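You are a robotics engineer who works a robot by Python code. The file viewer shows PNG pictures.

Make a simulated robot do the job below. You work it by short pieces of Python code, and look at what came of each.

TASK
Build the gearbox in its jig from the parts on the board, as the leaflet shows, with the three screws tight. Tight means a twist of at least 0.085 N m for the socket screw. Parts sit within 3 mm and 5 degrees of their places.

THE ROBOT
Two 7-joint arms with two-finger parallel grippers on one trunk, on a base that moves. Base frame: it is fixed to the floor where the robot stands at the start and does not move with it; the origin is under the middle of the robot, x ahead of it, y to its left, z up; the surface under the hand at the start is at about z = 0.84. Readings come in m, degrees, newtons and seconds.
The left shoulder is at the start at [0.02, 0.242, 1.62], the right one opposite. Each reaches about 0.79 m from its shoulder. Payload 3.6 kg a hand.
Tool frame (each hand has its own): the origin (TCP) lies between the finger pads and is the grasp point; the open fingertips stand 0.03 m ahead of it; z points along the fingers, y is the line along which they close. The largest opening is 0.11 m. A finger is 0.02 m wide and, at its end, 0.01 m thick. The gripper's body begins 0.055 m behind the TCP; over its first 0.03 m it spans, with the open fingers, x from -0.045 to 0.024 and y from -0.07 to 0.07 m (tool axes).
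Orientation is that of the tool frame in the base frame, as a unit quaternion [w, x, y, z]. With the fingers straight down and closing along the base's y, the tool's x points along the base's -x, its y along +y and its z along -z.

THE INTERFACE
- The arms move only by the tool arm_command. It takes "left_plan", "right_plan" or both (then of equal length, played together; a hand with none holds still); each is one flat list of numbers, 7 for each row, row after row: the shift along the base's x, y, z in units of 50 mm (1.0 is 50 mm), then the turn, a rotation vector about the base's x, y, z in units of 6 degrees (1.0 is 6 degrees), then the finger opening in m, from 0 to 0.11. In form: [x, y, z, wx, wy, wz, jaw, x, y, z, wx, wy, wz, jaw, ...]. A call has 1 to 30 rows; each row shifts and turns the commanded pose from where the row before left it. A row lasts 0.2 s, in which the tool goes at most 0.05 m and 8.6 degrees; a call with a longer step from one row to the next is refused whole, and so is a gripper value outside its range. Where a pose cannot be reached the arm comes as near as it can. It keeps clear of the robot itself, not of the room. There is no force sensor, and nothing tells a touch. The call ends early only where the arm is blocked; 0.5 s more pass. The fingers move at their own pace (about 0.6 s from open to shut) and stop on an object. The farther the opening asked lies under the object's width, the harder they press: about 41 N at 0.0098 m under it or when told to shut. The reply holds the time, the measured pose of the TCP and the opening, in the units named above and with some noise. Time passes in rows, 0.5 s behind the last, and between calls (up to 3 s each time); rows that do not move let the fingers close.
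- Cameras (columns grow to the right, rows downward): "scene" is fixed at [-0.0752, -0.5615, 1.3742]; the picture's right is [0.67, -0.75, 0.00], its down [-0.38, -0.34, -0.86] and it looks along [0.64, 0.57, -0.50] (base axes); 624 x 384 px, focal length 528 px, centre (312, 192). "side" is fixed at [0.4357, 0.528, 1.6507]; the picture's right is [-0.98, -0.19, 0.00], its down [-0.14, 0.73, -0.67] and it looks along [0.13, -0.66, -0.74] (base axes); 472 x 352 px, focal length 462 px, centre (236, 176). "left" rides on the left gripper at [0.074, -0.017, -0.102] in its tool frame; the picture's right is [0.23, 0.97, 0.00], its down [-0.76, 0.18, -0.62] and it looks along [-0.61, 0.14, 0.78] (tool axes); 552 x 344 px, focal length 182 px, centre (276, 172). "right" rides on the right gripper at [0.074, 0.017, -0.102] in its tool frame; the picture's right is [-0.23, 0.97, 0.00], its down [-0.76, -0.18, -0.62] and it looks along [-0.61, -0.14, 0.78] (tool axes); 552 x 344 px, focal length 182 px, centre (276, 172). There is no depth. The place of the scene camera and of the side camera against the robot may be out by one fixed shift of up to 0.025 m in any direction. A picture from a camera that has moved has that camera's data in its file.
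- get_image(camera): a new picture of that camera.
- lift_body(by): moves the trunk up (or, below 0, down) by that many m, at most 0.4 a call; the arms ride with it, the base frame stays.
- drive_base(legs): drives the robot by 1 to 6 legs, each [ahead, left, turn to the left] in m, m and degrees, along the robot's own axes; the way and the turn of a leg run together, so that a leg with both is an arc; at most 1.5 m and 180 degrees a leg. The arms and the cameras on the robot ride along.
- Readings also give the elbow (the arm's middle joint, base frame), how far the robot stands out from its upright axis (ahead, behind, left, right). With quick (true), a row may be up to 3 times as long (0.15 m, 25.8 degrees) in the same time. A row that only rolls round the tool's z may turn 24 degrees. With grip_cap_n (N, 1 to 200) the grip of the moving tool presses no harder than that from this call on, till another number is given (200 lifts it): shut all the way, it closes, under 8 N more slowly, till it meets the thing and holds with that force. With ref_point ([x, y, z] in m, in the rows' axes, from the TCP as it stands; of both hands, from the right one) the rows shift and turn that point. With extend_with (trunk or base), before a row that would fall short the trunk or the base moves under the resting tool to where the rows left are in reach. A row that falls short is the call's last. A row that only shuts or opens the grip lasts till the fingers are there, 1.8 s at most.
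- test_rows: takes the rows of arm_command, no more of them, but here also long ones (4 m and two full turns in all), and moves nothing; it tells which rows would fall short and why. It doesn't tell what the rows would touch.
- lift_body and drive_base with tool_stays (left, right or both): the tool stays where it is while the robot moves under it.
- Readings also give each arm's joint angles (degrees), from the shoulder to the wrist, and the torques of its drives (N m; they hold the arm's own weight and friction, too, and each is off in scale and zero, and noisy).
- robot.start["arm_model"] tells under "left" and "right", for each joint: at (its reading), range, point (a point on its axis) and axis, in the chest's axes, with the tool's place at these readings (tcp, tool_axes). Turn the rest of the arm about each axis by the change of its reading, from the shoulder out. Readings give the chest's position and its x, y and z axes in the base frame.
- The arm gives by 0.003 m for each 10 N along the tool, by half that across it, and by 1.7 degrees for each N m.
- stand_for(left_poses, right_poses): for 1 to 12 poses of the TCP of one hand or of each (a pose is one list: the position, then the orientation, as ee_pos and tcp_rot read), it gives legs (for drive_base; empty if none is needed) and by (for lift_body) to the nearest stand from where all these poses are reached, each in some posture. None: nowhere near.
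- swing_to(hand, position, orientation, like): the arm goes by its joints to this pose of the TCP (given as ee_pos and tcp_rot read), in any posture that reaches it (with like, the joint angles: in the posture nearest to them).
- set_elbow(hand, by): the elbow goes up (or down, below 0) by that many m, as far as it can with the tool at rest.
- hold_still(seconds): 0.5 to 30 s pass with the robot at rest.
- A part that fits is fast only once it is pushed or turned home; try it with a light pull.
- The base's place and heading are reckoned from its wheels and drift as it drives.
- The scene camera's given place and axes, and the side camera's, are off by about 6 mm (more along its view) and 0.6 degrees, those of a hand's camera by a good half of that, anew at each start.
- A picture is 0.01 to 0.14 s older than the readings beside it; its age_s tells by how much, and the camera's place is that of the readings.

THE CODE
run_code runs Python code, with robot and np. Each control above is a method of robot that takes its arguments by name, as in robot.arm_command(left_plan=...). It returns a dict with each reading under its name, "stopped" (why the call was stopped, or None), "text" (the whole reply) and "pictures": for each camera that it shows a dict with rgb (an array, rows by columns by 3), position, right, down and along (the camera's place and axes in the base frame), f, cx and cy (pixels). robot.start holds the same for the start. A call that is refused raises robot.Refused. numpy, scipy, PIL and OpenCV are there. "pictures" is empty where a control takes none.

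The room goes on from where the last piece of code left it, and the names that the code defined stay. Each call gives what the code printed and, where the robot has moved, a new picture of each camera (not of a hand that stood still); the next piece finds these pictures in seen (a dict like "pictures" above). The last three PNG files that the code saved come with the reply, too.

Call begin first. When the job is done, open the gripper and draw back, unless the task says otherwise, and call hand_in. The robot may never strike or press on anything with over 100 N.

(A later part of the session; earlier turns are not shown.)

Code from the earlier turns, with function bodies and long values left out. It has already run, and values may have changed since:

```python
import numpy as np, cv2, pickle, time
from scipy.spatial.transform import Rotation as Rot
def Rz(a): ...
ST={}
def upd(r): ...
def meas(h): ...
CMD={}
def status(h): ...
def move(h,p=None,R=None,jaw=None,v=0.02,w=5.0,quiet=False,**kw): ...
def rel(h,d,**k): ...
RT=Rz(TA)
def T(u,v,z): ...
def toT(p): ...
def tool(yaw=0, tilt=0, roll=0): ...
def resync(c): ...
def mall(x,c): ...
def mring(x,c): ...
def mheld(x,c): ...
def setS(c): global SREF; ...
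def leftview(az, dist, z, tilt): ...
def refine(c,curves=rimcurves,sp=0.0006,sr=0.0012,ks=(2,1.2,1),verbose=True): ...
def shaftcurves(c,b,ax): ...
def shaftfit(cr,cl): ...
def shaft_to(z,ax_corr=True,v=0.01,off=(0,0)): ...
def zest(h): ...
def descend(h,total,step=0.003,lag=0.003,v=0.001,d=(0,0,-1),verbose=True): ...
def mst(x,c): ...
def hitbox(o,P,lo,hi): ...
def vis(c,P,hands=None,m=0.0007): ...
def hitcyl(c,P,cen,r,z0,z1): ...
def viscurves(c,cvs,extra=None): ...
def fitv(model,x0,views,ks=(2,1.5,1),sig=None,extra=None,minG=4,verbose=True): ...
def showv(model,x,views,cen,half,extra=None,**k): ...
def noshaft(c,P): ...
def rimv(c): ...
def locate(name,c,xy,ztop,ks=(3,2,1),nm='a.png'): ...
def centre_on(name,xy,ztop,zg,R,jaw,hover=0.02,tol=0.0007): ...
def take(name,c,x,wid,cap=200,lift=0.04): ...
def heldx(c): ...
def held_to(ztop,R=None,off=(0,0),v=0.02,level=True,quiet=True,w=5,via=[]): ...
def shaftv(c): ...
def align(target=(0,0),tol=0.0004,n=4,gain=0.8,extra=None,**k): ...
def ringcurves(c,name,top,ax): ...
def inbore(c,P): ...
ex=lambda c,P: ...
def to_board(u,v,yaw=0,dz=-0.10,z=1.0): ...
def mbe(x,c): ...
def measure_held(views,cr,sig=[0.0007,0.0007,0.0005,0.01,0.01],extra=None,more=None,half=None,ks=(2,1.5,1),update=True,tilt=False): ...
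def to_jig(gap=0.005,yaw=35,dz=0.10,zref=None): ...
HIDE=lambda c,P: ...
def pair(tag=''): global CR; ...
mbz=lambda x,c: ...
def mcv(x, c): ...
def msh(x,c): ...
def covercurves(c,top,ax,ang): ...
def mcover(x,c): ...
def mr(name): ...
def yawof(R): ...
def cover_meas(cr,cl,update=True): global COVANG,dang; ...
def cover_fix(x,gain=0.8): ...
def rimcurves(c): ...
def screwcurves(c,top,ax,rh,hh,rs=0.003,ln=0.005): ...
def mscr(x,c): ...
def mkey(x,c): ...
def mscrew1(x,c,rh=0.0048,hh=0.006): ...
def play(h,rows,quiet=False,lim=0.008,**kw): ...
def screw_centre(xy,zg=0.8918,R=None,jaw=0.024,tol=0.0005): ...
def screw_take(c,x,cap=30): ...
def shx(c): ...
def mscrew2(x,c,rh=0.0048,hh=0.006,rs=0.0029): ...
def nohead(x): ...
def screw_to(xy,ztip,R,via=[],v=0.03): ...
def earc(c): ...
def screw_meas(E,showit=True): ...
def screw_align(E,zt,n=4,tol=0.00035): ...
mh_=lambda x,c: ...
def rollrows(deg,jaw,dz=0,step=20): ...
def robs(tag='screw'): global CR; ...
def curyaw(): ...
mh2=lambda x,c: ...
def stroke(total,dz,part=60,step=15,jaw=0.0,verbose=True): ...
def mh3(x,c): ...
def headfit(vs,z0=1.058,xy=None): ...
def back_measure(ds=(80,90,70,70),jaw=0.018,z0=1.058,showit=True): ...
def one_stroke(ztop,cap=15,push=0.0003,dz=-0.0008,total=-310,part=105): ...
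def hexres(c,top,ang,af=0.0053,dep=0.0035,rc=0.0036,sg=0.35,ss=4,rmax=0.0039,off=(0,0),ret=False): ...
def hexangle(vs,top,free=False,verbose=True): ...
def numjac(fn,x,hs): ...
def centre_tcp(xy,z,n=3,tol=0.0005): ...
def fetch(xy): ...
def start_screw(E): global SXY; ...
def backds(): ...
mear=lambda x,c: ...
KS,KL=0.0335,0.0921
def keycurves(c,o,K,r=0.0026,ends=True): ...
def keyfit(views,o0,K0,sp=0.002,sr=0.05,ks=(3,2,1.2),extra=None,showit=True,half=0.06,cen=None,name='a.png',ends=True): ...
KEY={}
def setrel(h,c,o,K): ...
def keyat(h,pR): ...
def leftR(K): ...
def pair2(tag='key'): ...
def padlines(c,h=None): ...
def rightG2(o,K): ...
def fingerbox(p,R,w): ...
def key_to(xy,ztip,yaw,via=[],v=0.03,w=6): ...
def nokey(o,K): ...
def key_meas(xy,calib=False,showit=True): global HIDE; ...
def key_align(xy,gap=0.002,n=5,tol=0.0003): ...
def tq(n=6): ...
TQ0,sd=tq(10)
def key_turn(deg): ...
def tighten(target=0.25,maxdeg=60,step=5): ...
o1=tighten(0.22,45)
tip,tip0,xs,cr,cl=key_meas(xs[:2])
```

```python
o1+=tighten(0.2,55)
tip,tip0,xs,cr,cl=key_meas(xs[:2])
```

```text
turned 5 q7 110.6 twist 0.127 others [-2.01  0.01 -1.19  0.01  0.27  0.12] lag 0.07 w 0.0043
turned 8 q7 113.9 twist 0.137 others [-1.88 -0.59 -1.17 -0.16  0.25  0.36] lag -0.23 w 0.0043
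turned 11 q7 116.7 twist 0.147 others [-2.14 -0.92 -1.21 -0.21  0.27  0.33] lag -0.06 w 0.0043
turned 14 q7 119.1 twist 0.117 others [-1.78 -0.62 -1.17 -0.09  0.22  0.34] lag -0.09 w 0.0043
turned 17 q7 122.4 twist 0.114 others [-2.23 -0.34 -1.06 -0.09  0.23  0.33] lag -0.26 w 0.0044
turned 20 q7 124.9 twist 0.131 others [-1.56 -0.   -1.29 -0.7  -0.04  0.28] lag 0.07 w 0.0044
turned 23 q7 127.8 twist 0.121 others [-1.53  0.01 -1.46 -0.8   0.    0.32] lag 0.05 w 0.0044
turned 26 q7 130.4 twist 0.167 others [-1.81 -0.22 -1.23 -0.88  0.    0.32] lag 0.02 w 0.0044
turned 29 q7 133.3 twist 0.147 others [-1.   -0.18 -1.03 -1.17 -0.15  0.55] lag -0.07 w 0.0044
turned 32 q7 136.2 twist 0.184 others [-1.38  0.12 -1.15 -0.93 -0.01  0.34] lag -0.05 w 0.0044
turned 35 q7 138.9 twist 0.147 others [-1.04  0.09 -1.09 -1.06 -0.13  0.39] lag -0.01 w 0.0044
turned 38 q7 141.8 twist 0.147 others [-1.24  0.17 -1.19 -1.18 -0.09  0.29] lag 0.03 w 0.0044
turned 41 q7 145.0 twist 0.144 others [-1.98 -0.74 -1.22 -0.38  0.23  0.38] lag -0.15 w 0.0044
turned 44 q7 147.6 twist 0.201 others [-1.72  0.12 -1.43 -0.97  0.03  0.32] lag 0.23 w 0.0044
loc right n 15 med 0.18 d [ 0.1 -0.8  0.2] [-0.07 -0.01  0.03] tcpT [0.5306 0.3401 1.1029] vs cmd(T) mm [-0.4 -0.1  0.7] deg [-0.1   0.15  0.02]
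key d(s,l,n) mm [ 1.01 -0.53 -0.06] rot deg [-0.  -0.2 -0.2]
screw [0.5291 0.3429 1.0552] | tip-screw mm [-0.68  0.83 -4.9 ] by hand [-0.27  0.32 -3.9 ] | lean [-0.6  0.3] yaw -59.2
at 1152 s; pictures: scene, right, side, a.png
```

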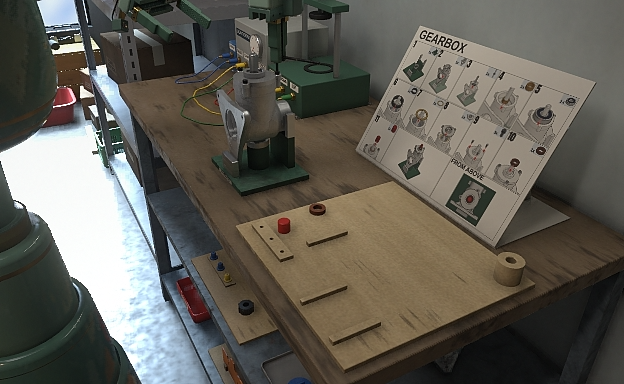

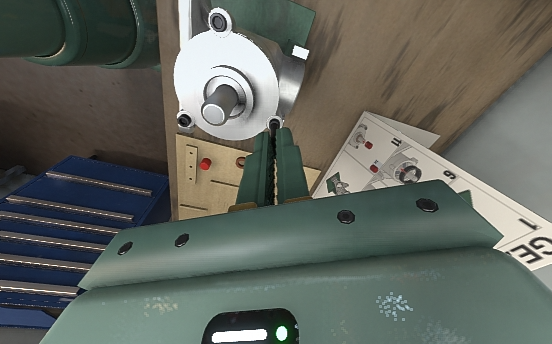

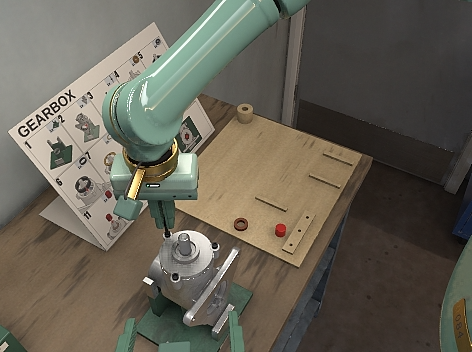

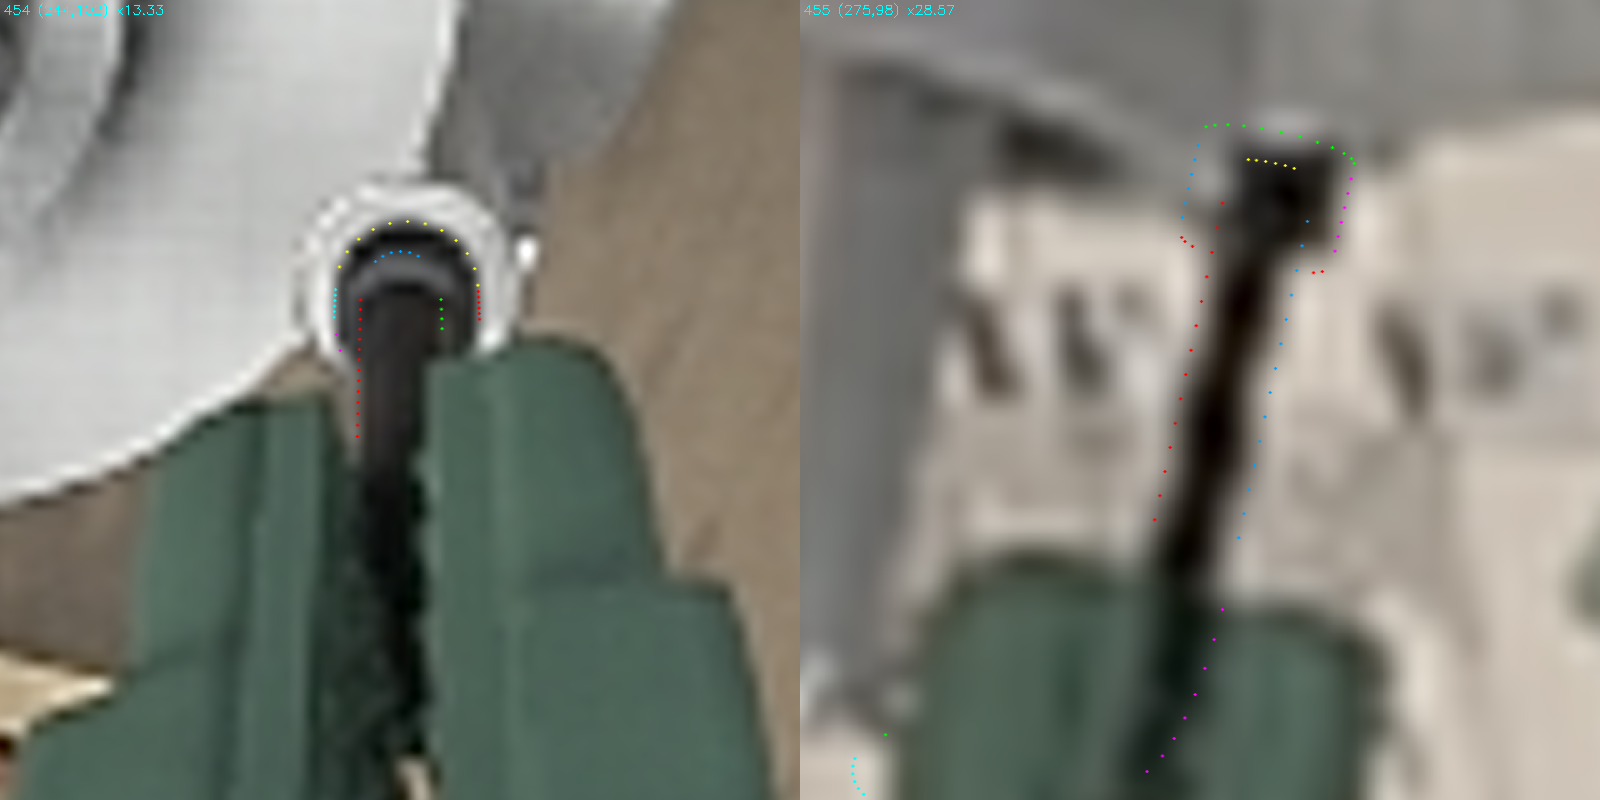

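```python
for k in range(3):
    key_turn(-3); t,sd=tq(5); print('twist %.3f'%(t-TQ0)[6],'raw %.3f'%t[6],ST['right_joint angles'][6])
key_turn(4); t,sd=tq(4); print('eased raw %.3f'%t[6])
rel('right',[0,0,0.006],v=0.002,quiet=True); rel('right',[0,0,0.008],v=0.004)
key_turn(15); t,sd=tq(5); print('free after ccw raw %.3f'%t[6])
for k in range(3):
    key_turn(-3); t,sd=tq(4); print('free after cw raw %.3f'%t[6])
tip,tip0,xs,cr,cl=key_meas(xs[:2]); hexangle([cr],T(*xs));
```

```text
twist 0.204 raw 0.180 150.9
twist 0.188 raw 0.164 153.6
twist 0.246 raw 0.222 156.2
eased raw 0.022
right t 1165.6 p [0.6154 0.1401 1.1157] err mm [ 0.6  1.  -0.5] deg [-0.03 -0.01 -0.21] w 0.0041 q [93.4, 16.8, -122.0, 69.2, 125.0, -73.2, 153.1]
free after ccw raw 0.000
free after cw raw -0.007
free after cw raw -0.007
free after cw raw -0.030
loc right n 22 med 0.30 d [ 0.2  0.3 -0.2] [ 0.04 -0.03  0.05] tcpT [0.5303 0.3409 1.115 ] vs cmd(T) mm [-0.7  0.7 -1.2] deg [ 0.07 -0.36  0.01]
key d(s,l,n) mm [-0.43  0.29  0.03] rot deg [-0.1 -0.1 -0.3]
screw [0.5291 0.3429 1.0552] | tip-screw mm [-0.12  0.81  8.8 ] by hand [-0.11  0.96  8.37] | lean [-0.1  0.6] yaw -58.2
hex angle 39.7 [(np.float64(0.411), np.float64(39.7)), (np.float64(0.412), np.float64(38.3)), (np.float64(0.412), np.float64(37.9))]
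at 1179 s; pictures: scene, right, side, a.png
```

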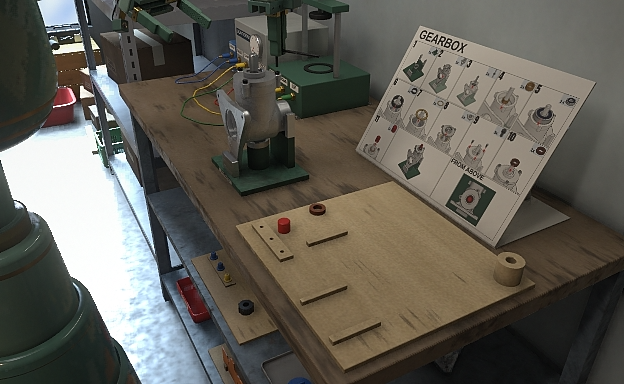

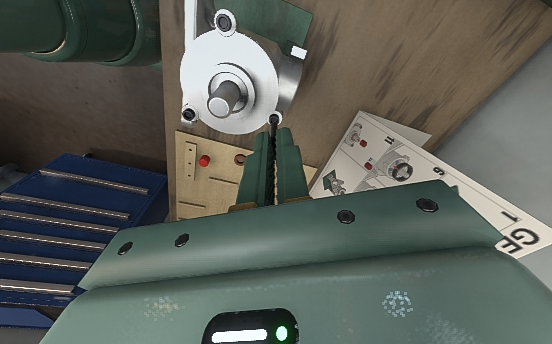

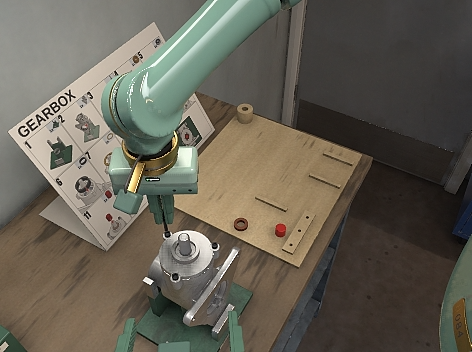

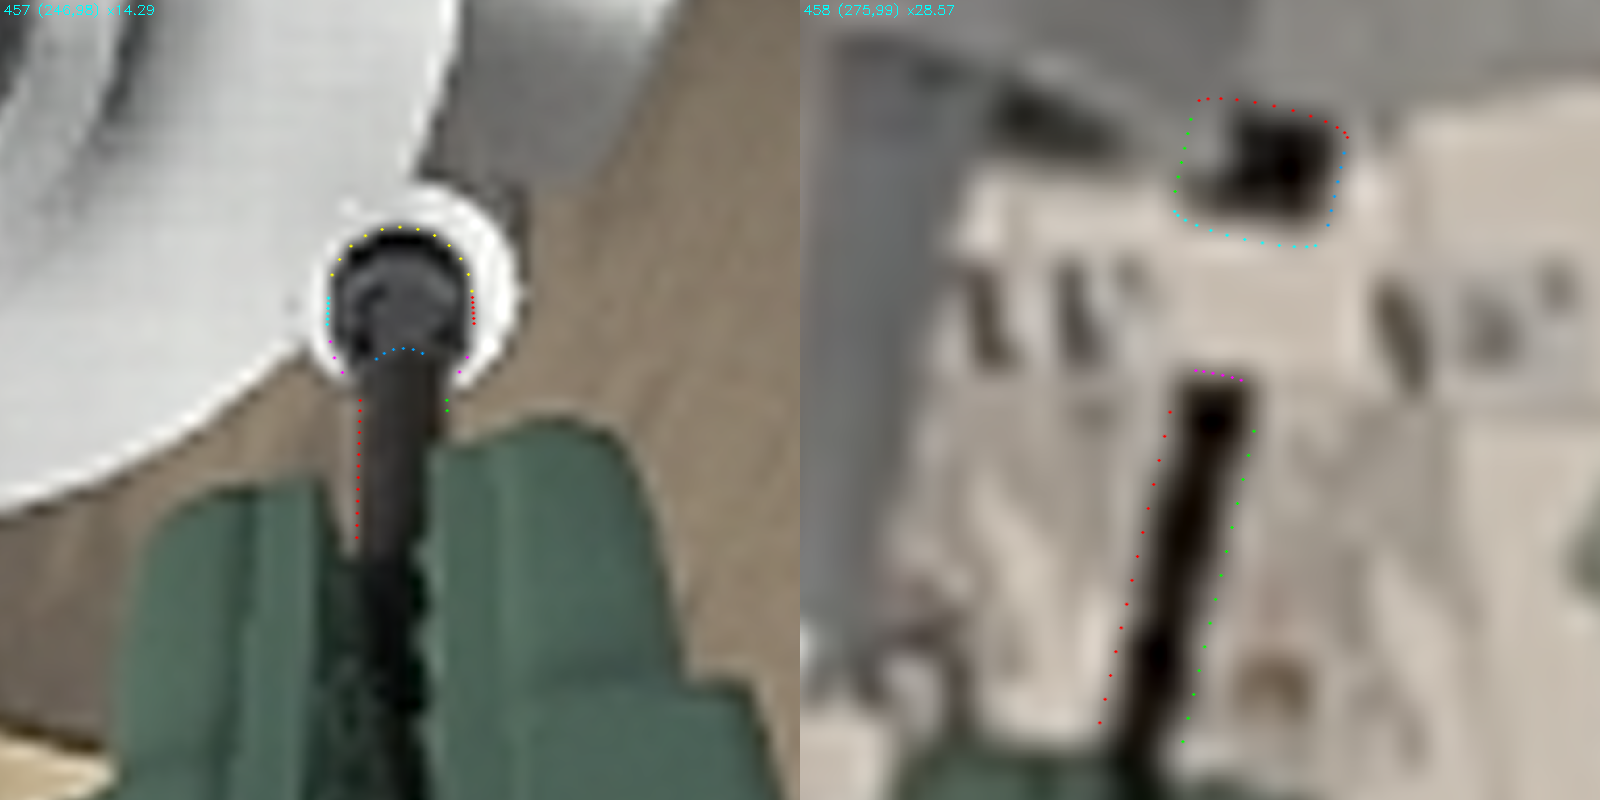

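```python
TQ0=np.array([0,0,0,0,0,0,-0.015])
def goto_screw(S,yaw,yaws_via):
    c=robs('key'); CMD['right']=(c['tcp'][0].copy(),CMD['right'][1])
    p=toT(CMD['right'][0]); via=[(T(p[0],p[1],1.16),None)]+[(T(p[0],p[1],1.16),tool(y,0)) for y in yaws_via]+[(T(S[0],S[1],1.16),tool(yaw,0))]
    key_to(S,1.069,yaw,via=via,v=0.02,w=7); status('right')
    tip,tip0,xs,cr,cl=key_meas(S); h=hexangle([cr],T(*xs))
    return tip,tip0,xs,cr,cl,h
S1=np.array([0.4750,0.3977])
tip,tip0,xs,cr,cl,h=goto_screw(S1,76,[10,76])
```

```text
right t 1185.4 p [0.5842 0.2167 1.1205] err mm [ 0.5  1.9 -0.5] deg [ 0.14  0.16 -0.3 ] w 0.0041 q [82.6, 14.2, -101.1, 73.8, 111.9, -88.8, 31.3]
loc right n 60 med 0.12 d [-0.7 -0.3  0.3] [-0.    0.03  0.01] tcpT [0.4751 0.4016 1.1216] vs cmd(T) mm [-0.6  0.9  0.5] deg [ 0.09  0.26 -0.26]
key d(s,l,n) mm [ 0.07 -0.1  -0.03] rot deg [-0.1 -0.1  0.1]
screw [0.4749 0.3976 1.0552] | tip-screw mm [-1.02  1.12 14.05] by hand [-1.05  1.19 14.12] | lean [-0.1  0.1] yaw 75.8
hex angle 44.6 [(np.float64(0.08), np.float64(44.6)), (np.float64(0.08), np.float64(44.8)), (np.float64(0.11), np.float64(26.2))]
at 1187 s; pictures: scene, right, side, a.png
```

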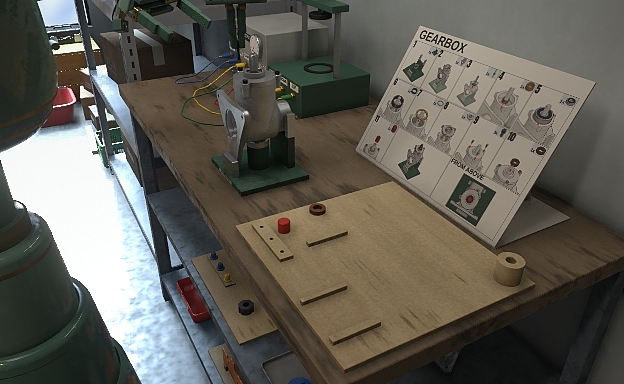

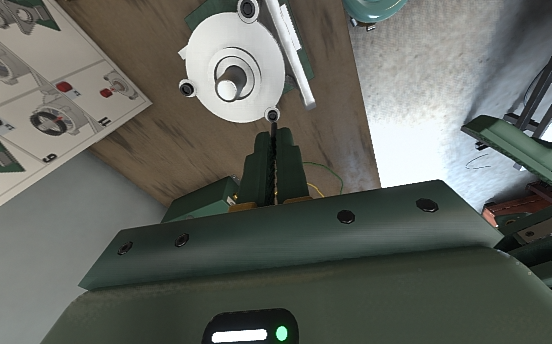

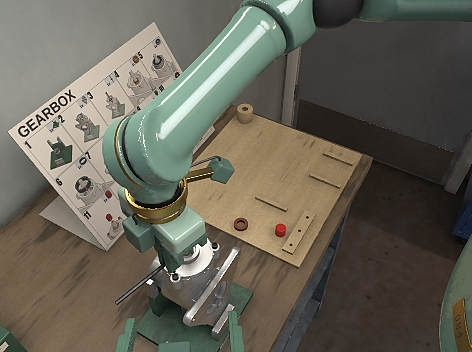

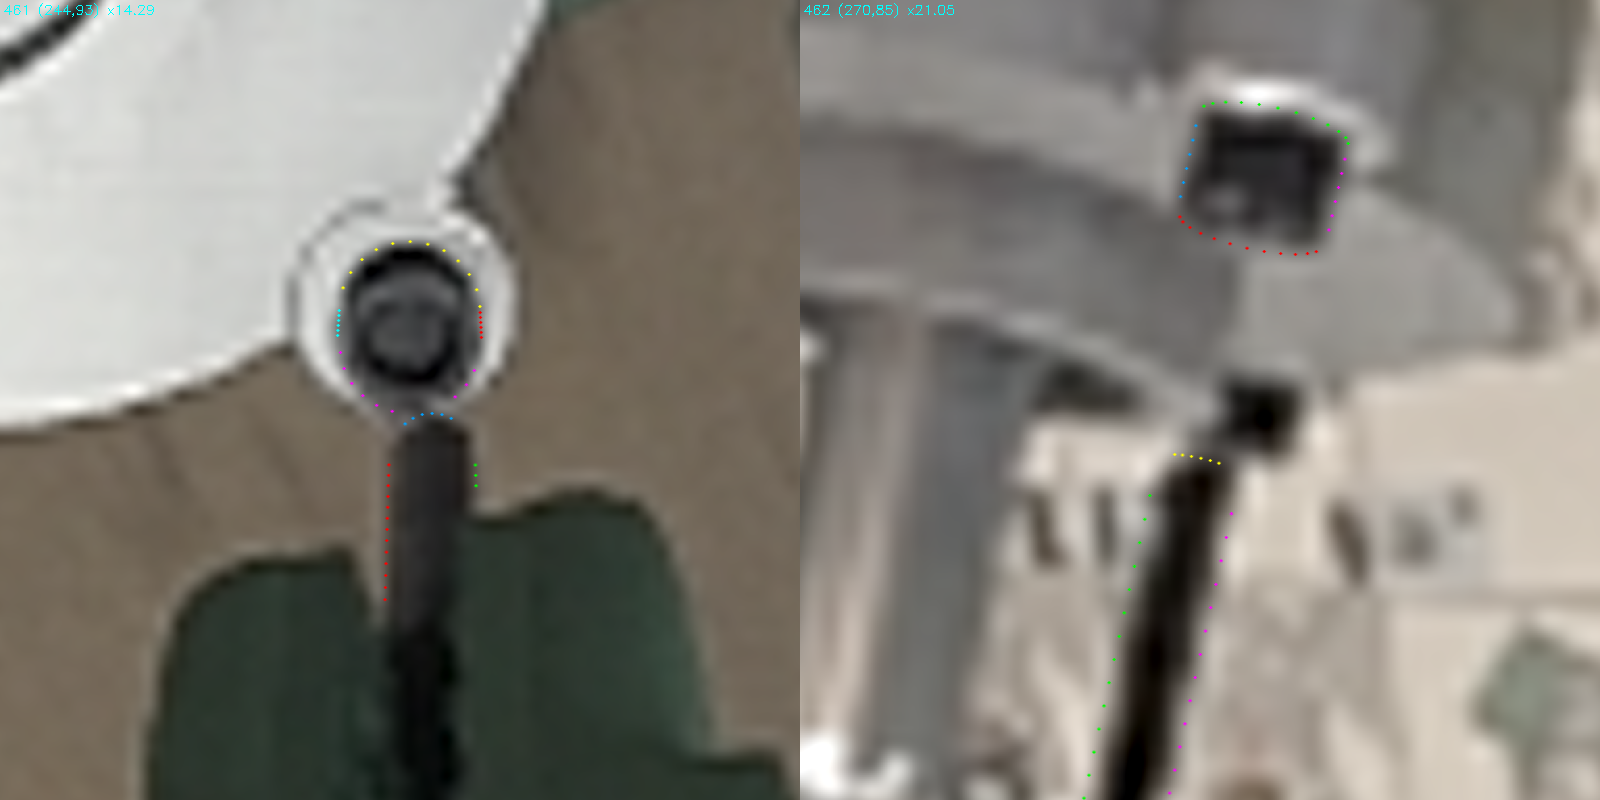

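```python
def key_insert(tip,tip0,xs):
    e=np.r_[xs[:2],1.0585]-0.5*(tip+tip0); rel('right',RT@e,v=0.003,quiet=True)
    tip,tip0,xs,cr,cl=key_align(xs[:2])
    CMD['right']=(cr['tcp'][0].copy(),CMD['right'][1]); d=tip0[2]-1.0510
    rel('right',[0,0,-d/2],v=0.001,quiet=True); rel('right',[0,0,-d/2],v=0.001); print(ST['right_joint torques'])
    return key_meas(xs[:2])
tip,tip0,xs,cr,cl=key_insert(tip,tip0,xs)
```

```text
loc right n 50 med 0.13 d [-0.  -0.5  0.1] [-0.06  0.01  0.07] tcpT [0.4781 0.3988 1.1107] vs cmd(T) mm [ 1.3 -0.7  0.5] deg [ 0.09  0.27 -0.29]
key d(s,l,n) mm [ 0.18 -0.41 -0.12] rot deg [-0.  -0.   0.1]
screw [0.4749 0.3977 1.0552] | tip-screw mm [ 1.58 -2.12  3.15] by hand [ 1.76 -1.8   3.33] | lean [-0.2  0.2] yaw 75.7
loc right n 48 med 0.10 d [-0.1 -0.9  0.3] [-0.06 -0.01  0.01] tcpT [0.4755 0.4009 1.1085] vs cmd(T) mm [ 0.1 -0.2 -0.4] deg [ 0.1   0.21 -0.27]
key d(s,l,n) mm [ 0.08 -0.24 -0.06] rot deg [-0.1 -0.1  0. ]
screw [0.4749 0.3976 1.0552] | tip-screw mm [-0.56  0.22  1.1 ] by hand [-0.53  0.42  1.19] | lean [-0.1  0.1] yaw 75.8
loc right n 50 med 0.13 d [-0.2 -0.9  0.4] [-0.07 -0.01  0.02] tcpT [0.4754 0.4009 1.1085] vs cmd(T) mm [-0.5  0.1 -0.5] deg [ 0.09  0.2  -0.25]
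key d(s,l,n) mm [ 0.21 -0.21 -0.03] rot deg [-0.1 -0.1  0.1]
screw [0.4749 0.3976 1.0553] | tip-screw mm [-0.56  0.29  0.98] by hand [-0.58  0.42  1.18] | lean [-0.   0.2] yaw 75.8
loc right n 51 med 0.14 d [ 0.6  0.3 -0.2] [ 0.02 -0.04  0.01] tcpT [0.4764 0.3997 1.1091] vs cmd(T) mm [ 0.1 -0.8  0.2] deg [ 0.11  0.25 -0.25]
key d(s,l,n) mm [ 0.34 -0.28 -0.04] rot deg [-0.1 -0.2  0.2]
screw [0.4749 0.3975 1.0552] | tip-screw mm [ 0.26 -0.8   1.49] by hand [ 0.24 -0.6   1.83] | lean [-0.   0.3] yaw 75.9
loc right n 51 med 0.14 d [-0.6 -0.8 -0.1] [-0.06  0.05  0.13] tcpT [0.4763 0.4008 1.1089] vs cmd(T) mm [ 0.2 -0.3 -0.1] deg [ 0.08  0.22 -0.27]
key d(s,l,n) mm [ 0.29 -0.25 -0.02] rot deg [-0.1 -0.2  0.2]
screw [0.4748 0.3975 1.0552] | tip-screw mm [0.36 0.12 1.34] by hand [0.3  0.26 1.64] | lean [0.  0.3] yaw 75.8
right t 1197.3 p [0.5831 0.2149 1.105 ] err mm [-0.9  0.2  2. ] deg [ 0.19  0.32 -0.05] w 0.0041 q [80.7, 13.7, -101.1, 71.9, 110.3, -87.6, 29.8]
[13.69, -0.43, 5.55, -0.04, -0.28, 0.2, -0.02]
loc right n 49 med 0.12 d [0.  0.4 0.3] [ 0.04 -0.01 -0.06] tcpT [0.4761 0.4004 1.105 ] vs cmd(T) mm [ 0.1 -0.3  2. ] deg [ 0.01  0.27 -0.21]
key d(s,l,n) mm [ 0.13 -0.13  0.04] rot deg [-0.  -0.2  0.1]
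screw [0.4749 0.3977 1.0552] | tip-screw mm [ 0.11 -0.48 -2.41] by hand [-0.01 -0.38 -2.28] | lean [-0.1  0.1] yaw 75.8
at 1199 s; pictures: scene, right, side, a.png
```

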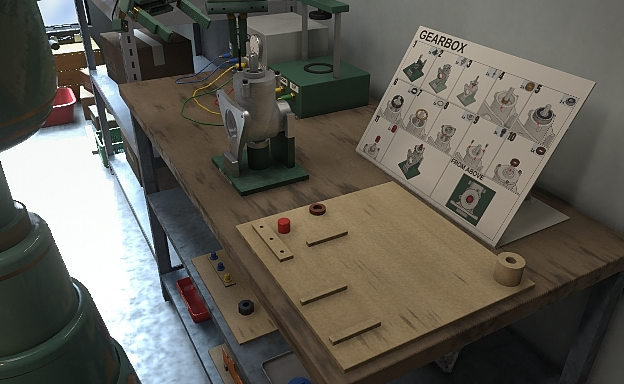

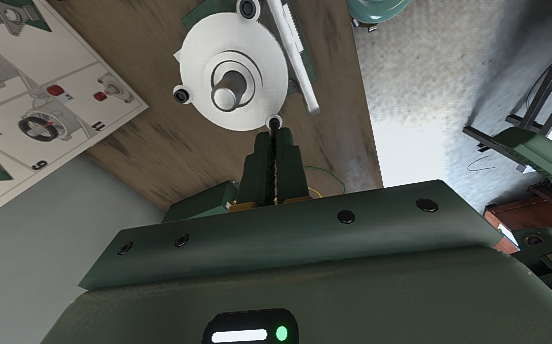

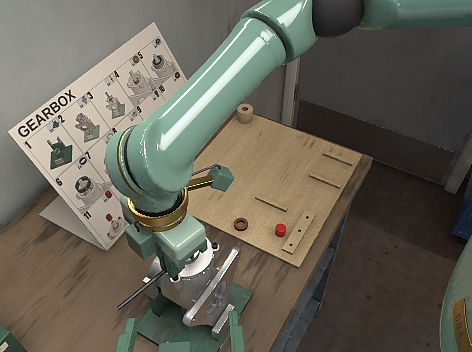

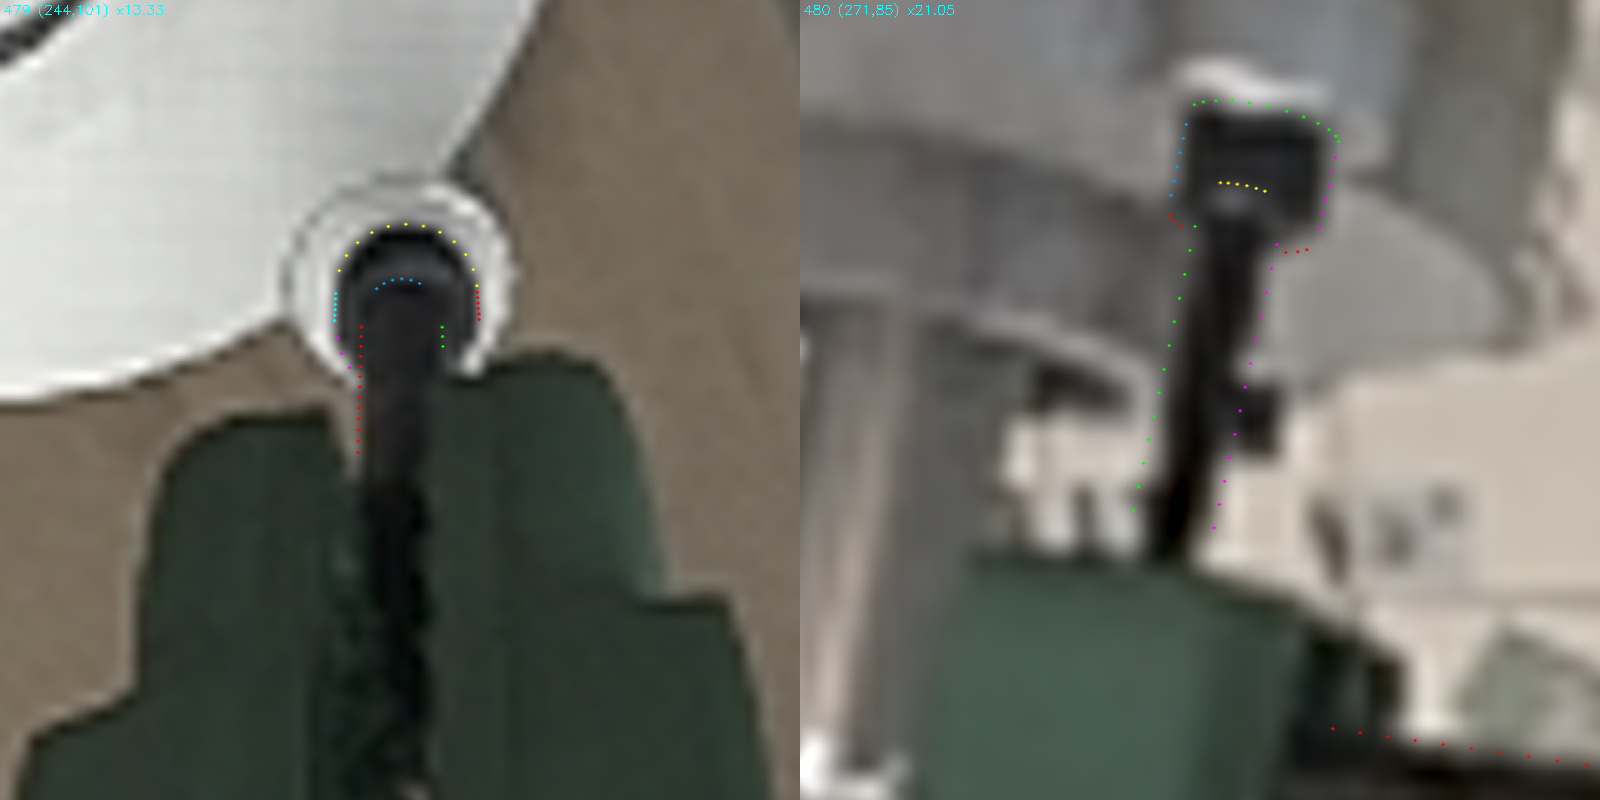

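```python
def wiggle(seq=(-4,8,-12,16,-20),zfull=1.1036):
    for d in seq:
        key_turn(d); c=robs('key'); z=c['tcp'][0][2]; print('turn',d,'yaw %.1f'%curyaw(),'z %.4f'%z,ST['right_joint torques'])
        if z<zfull: return True
    return False
rel('right',T(0,0.0005,0),v=0.001,quiet=True)
wiggle()
tip,tip0,xs,cr,cl=key_meas(xs[:2])
```

```text
turn -4 yaw 72.0 z 1.1046 [15.3, -0.67, 5.96, 0.51, -0.05, 0.28, 0.04]
turn 8 yaw 80.0 z 1.1029 [16.66, -1.45, 6.88, 0.71, 0.09, 0.37, -0.02]
loc right n 33 med 0.14 d [-0.2  0.   0.1] [-0.01  0.03 -0.01] tcpT [0.4753 0.4013 1.1029] vs cmd(T) mm [-0.5  0.1 -0.1] deg [-0.23 -0.02 -0.42]
key d(s,l,n) mm [ 0.08 -0.21  0.12] rot deg [ 0.  -0.1  0. ]
screw [0.475  0.3976 1.0551] | tip-screw mm [ 0.32 -0.25 -4.38] by hand [ 0.19 -0.03 -4.3 ] | lean [ 0.1 -0.2] yaw 79.5
at 1203 s; pictures: scene, right, side, a.png
```

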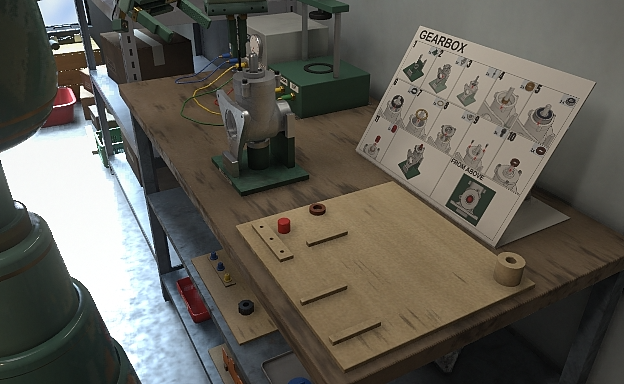

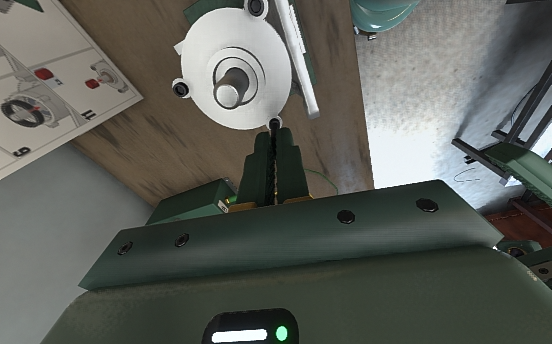

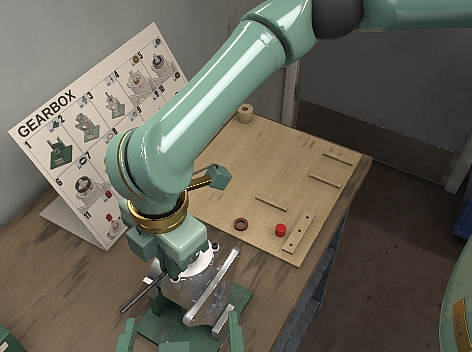

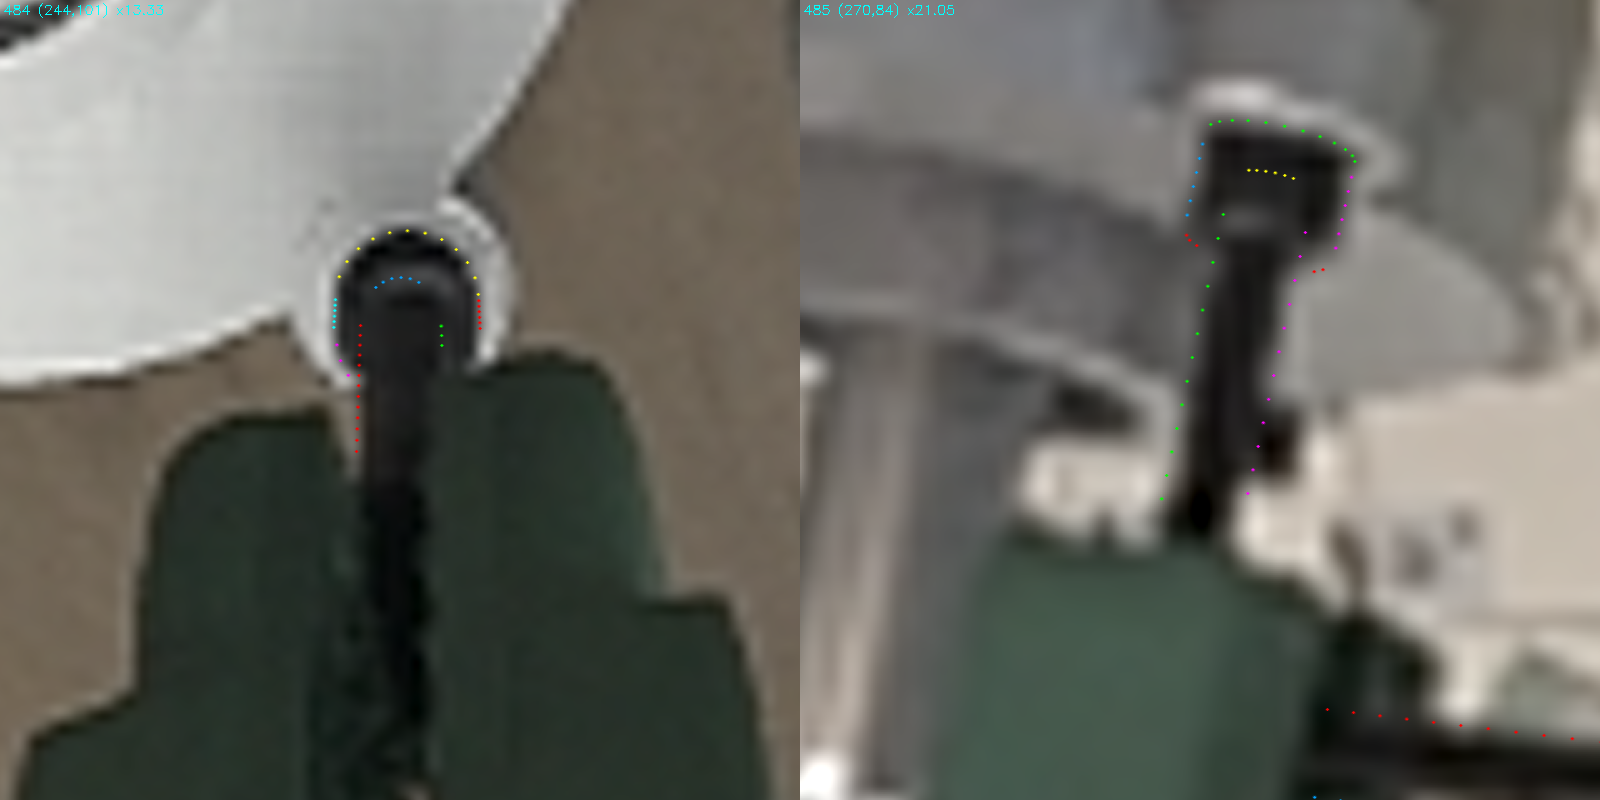

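```python
def tighten(target=0.195,maxdeg=120):
    tot=0; out=[]; step=10
    while tot+step<=maxdeg:
        key_turn(-step); tot+=step; t,_=tq(4); d=t[6]-TQ0[6]
        print('turned',tot,'q7',ST['right_joint angles'][6],'twist %.3f'%d,'others',t[:6].round(2),'w',ST['right_grip_width']); out.append((tot,d))
        if len(out)>1 and 0.5*(d+out[-2][1])>target or d>target+0.04: break
        if d>0.13: step=5
    return out
rel('right',[0,0,-0.0008],v=0.001,quiet=True)
o2=tighten(0.195,120)
tip,tip0,xs,cr,cl=key_meas(xs[:2])
```

```text
turned 10 q7 35.7 twist 0.030 others [16.49 -0.32  6.71  0.23 -0.18  0.26] w 0.0041
turned 20 q7 45.7 twist 0.077 others [16.56 -0.4   6.54  0.2  -0.17  0.16] w 0.0041
turned 30 q7 55.1 twist 0.065 others [16.26 -0.5   6.41  0.17 -0.09  0.16] w 0.0041
turned 40 q7 64.9 twist 0.073 others [16.3  -0.38  6.63 -0.06 -0.12  0.16] w 0.0041
turned 50 q7 74.4 twist 0.073 others [16.5  -0.31  6.42 -0.45 -0.16  0.21] w 0.0041
turned 60 q7 84.3 twist 0.065 others [16.56  0.24  6.57 -0.54 -0.11  0.15] w 0.0042
turned 70 q7 93.8 twist 0.090 others [16.64  0.19  6.42 -0.8  -0.11  0.24] w 0.0042
turned 80 q7 103.6 twist 0.158 others [15.93 -0.7   6.8   0.05  0.31  0.47] w 0.0042
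turned 85 q7 107.8 twist 0.160 others [16.2  -0.14  6.55 -0.52  0.05  0.36] w 0.0042
turned 90 q7 113.0 twist 0.205 others [16.64  0.02  6.4  -0.88 -0.12  0.26] w 0.0042
turned 95 q7 117.9 twist 0.223 others [16.3   0.03  6.48 -0.58  0.05  0.4 ] w 0.0044
loc right n 144 med 0.20 d [0.1 0.  0.3] [ 0.01 -0.01  0.  ] tcpT [0.4778 0.3974 1.1028] vs cmd(T) mm [-0.6 -0.1  0.6] deg [-0.03 -0.09  0.03]
key d(s,l,n) mm [0.36 0.8  0.15] rot deg [-0.2 -0.1 -0.1]
screw [0.475  0.3977 1.0552] | tip-screw mm [ 0.55 -0.56 -4.55] by hand [-0.13 -0.14 -4.2 ] | lean [-0.  -0.2] yaw -14.8
at 1238 s; pictures: scene, right, side, a.png
```

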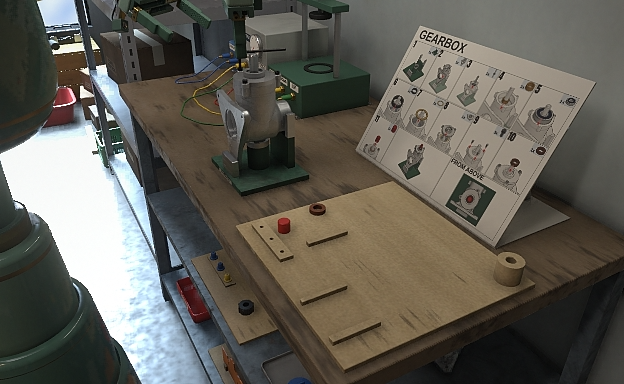

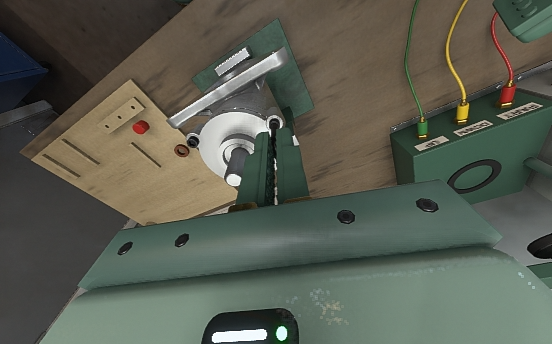

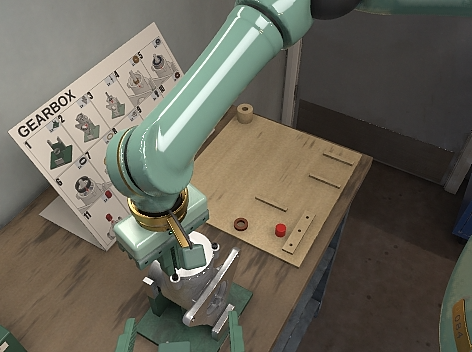

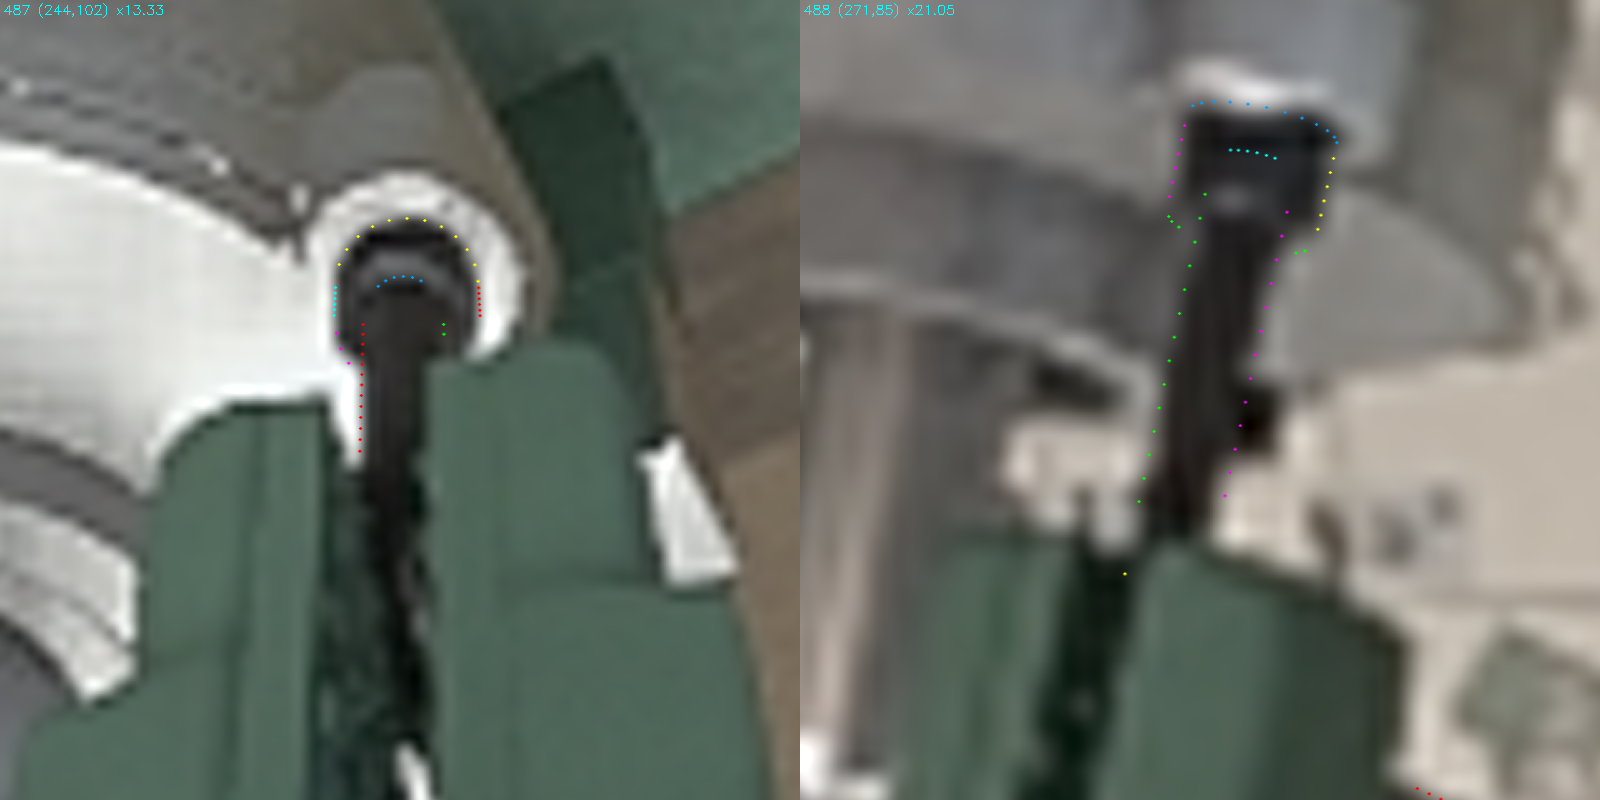

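```python
def key_out():
    key_turn(4); t,sd=tq(2); print('eased raw %.3f'%t[6])
    rel('right',[0,0,0.006],v=0.002,quiet=True); rel('right',[0,0,0.008],v=0.004); t,sd=tq(4); print('free raw %.3f'%t[6])
key_out()
S2=np.array([0.4548,0.3235])
c=robs('key'); CMD['right']=(c['tcp'][0].copy(),CMD['right'][1]); p=toT(CMD['right'][0])
key_to(S2,1.069,164.5,via=[(T(p[0],p[1],1.16),None),(T(0.45,0.315,1.16),tool(0,0)),(T(0.45,0.315,1.16),tool(90,0)),(T(0.452,0.322,1.16),tool(164.5,0))],v=0.02,w=7); status('right')
tip,tip0,xs,cr,cl=key_meas(S2); h=hexangle([cr],T(*xs))
```

```text
eased raw 0.015
right t 1241.4 p [0.5862 0.2123 1.1162] err mm [ 1.1  1.2 -0. ] deg [-0.02 -0.21 -0.31] w 0.0043 q [88.1, 12.4, -111.1, 73.0, 116.3, -81.1, 115.1]
free raw -0.020
right t 1251.4 p [0.5349 0.1514 1.122 ] err mm [-0.3  0.3  1. ] deg [-0.17  0.04 -0.13] w 0.0043 q [75.2, 29.8, -90.8, 93.6, 106.7, -99.0, -49.2]
loc right n 171 med 0.15 d [0.2 0.  0.6] [-0.04  0.03  0.03] tcpT [0.4527 0.3242 1.1228] vs cmd(T) mm [ 0.9 -0.1  1.8] deg [-0.18 -0.04 -0.23]
key d(s,l,n) mm [-0.26  0.34  0.04] rot deg [-0.1 -0.1  0.1]
screw [0.4544 0.3237 1.0552] | tip-screw mm [ 0.71 -0.22 15.87] by hand [ 1.04 -0.41 15.61] | lean [ 0.  -0.1] yaw 164.4
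hex angle 15.1 [(np.float64(0.115), np.float64(15.1)), (np.float64(0.116), np.float64(15.5)), (np.float64(0.116), np.float64(15.3))]
at 1253 s; pictures: scene, right, side, a.png
```

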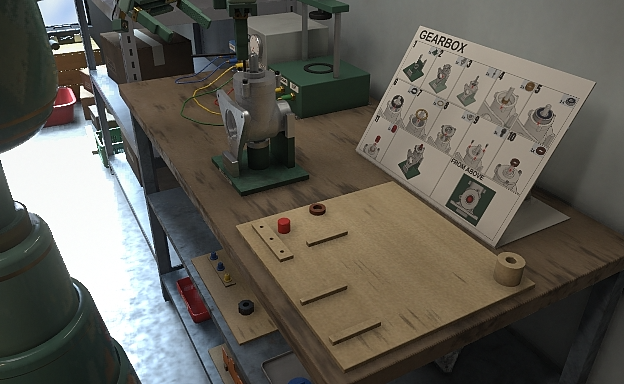

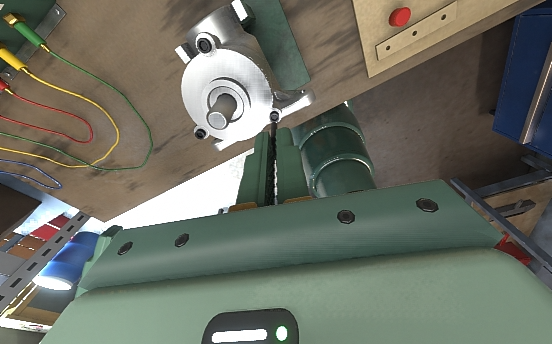

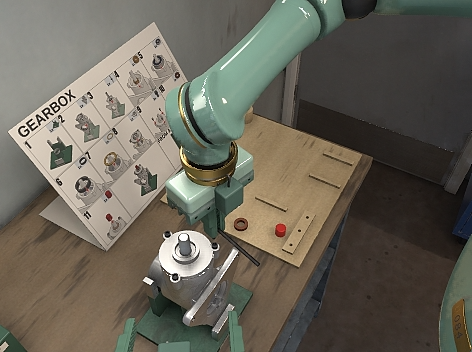

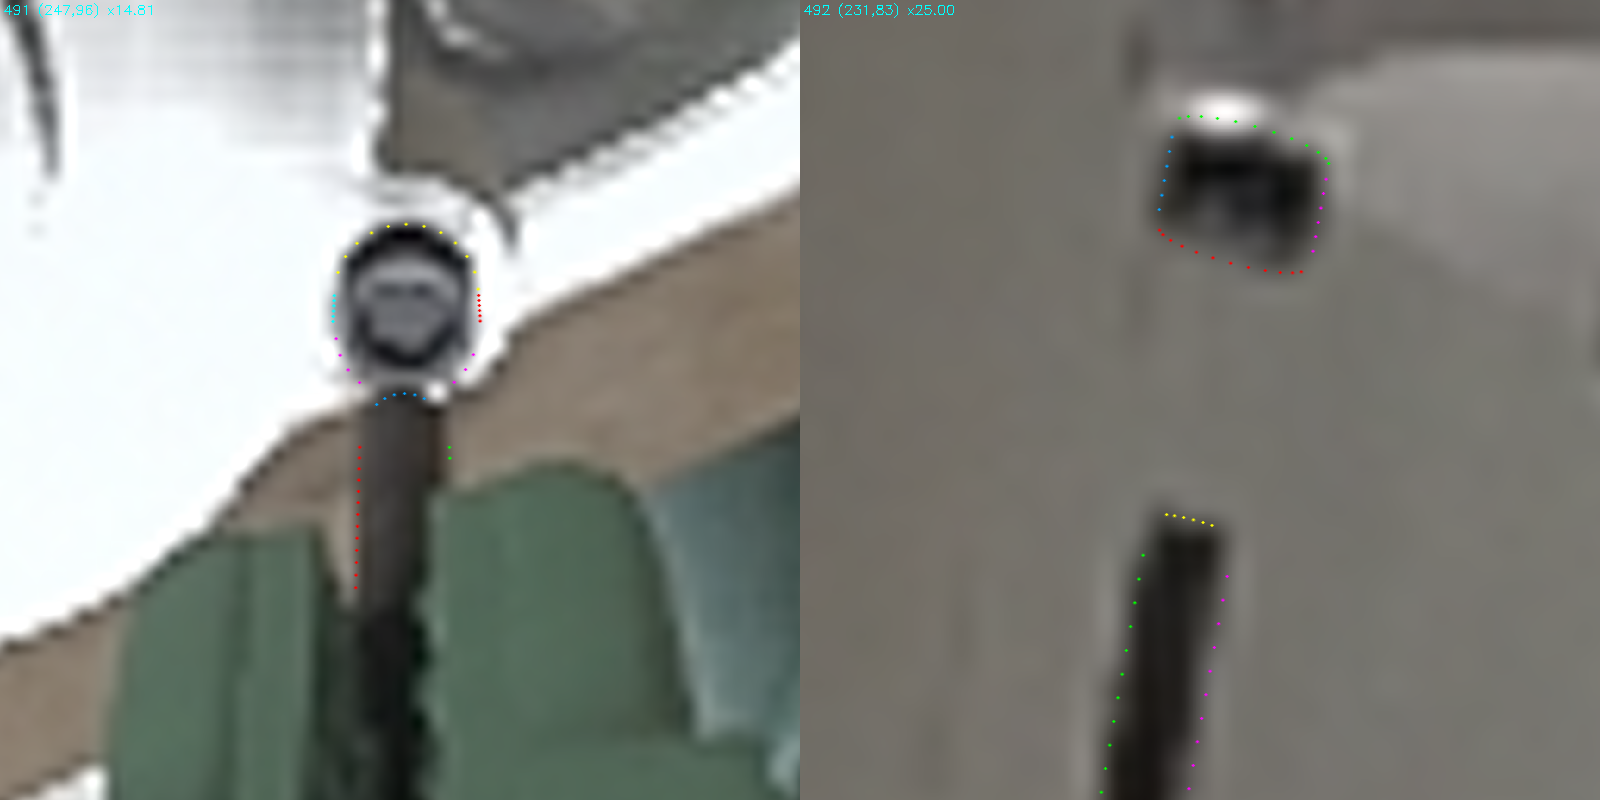

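```python
tip,tip0,xs,cr,cl=key_insert(tip,tip0,xs)
if cr['tcp'][0][2]>1.1036:
    e=xs[:2]-0.5*(tip+tip0)[:2]; rel('right',T(e[0],e[1],0),v=0.001,quiet=True); wiggle((4,-8,12,-16))
    tip,tip0,xs,cr,cl=key_meas(xs[:2])
```

```text
loc right n 162 med 0.20 d [-0.4 -0.3 -0.2] [-0.04  0.06 -0.01] tcpT [0.4511 0.3245 1.1099] vs cmd(T) mm [ 0.2 -0.1  1.3] deg [-0.18 -0.03 -0.2 ]
key d(s,l,n) mm [0.07 0.44 0.02] rot deg [-0.  -0.   0.1]
screw [0.4544 0.3237 1.0553] | tip-screw mm [-0.98 -0.09  2.56] by hand [-0.53 -0.26  2.63] | lean [-0.  -0.1] yaw 164.4
loc right n 162 med 0.18 d [-0.2 -0.  -0. ] [-0.02  0.05  0.02] tcpT [0.4524 0.3246 1.1089] vs cmd(T) mm [ 0.8 -0.1  1. ] deg [-0.16  0.02 -0.23]
key d(s,l,n) mm [0.04 0.46 0.04] rot deg [-0.1 -0.1 -0.1]
screw [0.4544 0.3236 1.0552] | tip-screw mm [-0.01  0.27  1.63] by hand [0.36 0.06 1.67] | lean [ 0.1 -0.1] yaw 164.4
right t 1258.6 p [0.535  0.1508 1.1039] err mm [-0.4 -0.6  0.9] deg [-0.2  -0.07 -0.13] w 0.0043 q [73.0, 29.1, -91.0, 91.9, 103.9, -97.1, -50.5]
[13.66, 0.6, 6.66, 1.44, -0.09, 0.3, 0.0]
loc right n 157 med 0.17 d [0.2 0.2 0. ] [-0.    0.01  0.  ] tcpT [0.4521 0.3245 1.1034] vs cmd(T) mm [ 0.2 -0.1  0.4] deg [-0.19 -0.   -0.21]
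key d(s,l,n) mm [0.23 0.76 0.17] rot deg [-0.  -0.1  0.3]
screw [0.4544 0.3236 1.0553] | tip-screw mm [-0.54  0.52 -4.  ] by hand [ 0.3   0.05 -3.76] | lean [-0.3 -0. ] yaw 164.3
at 1260 s; pictures: scene, right, side, a.png
```

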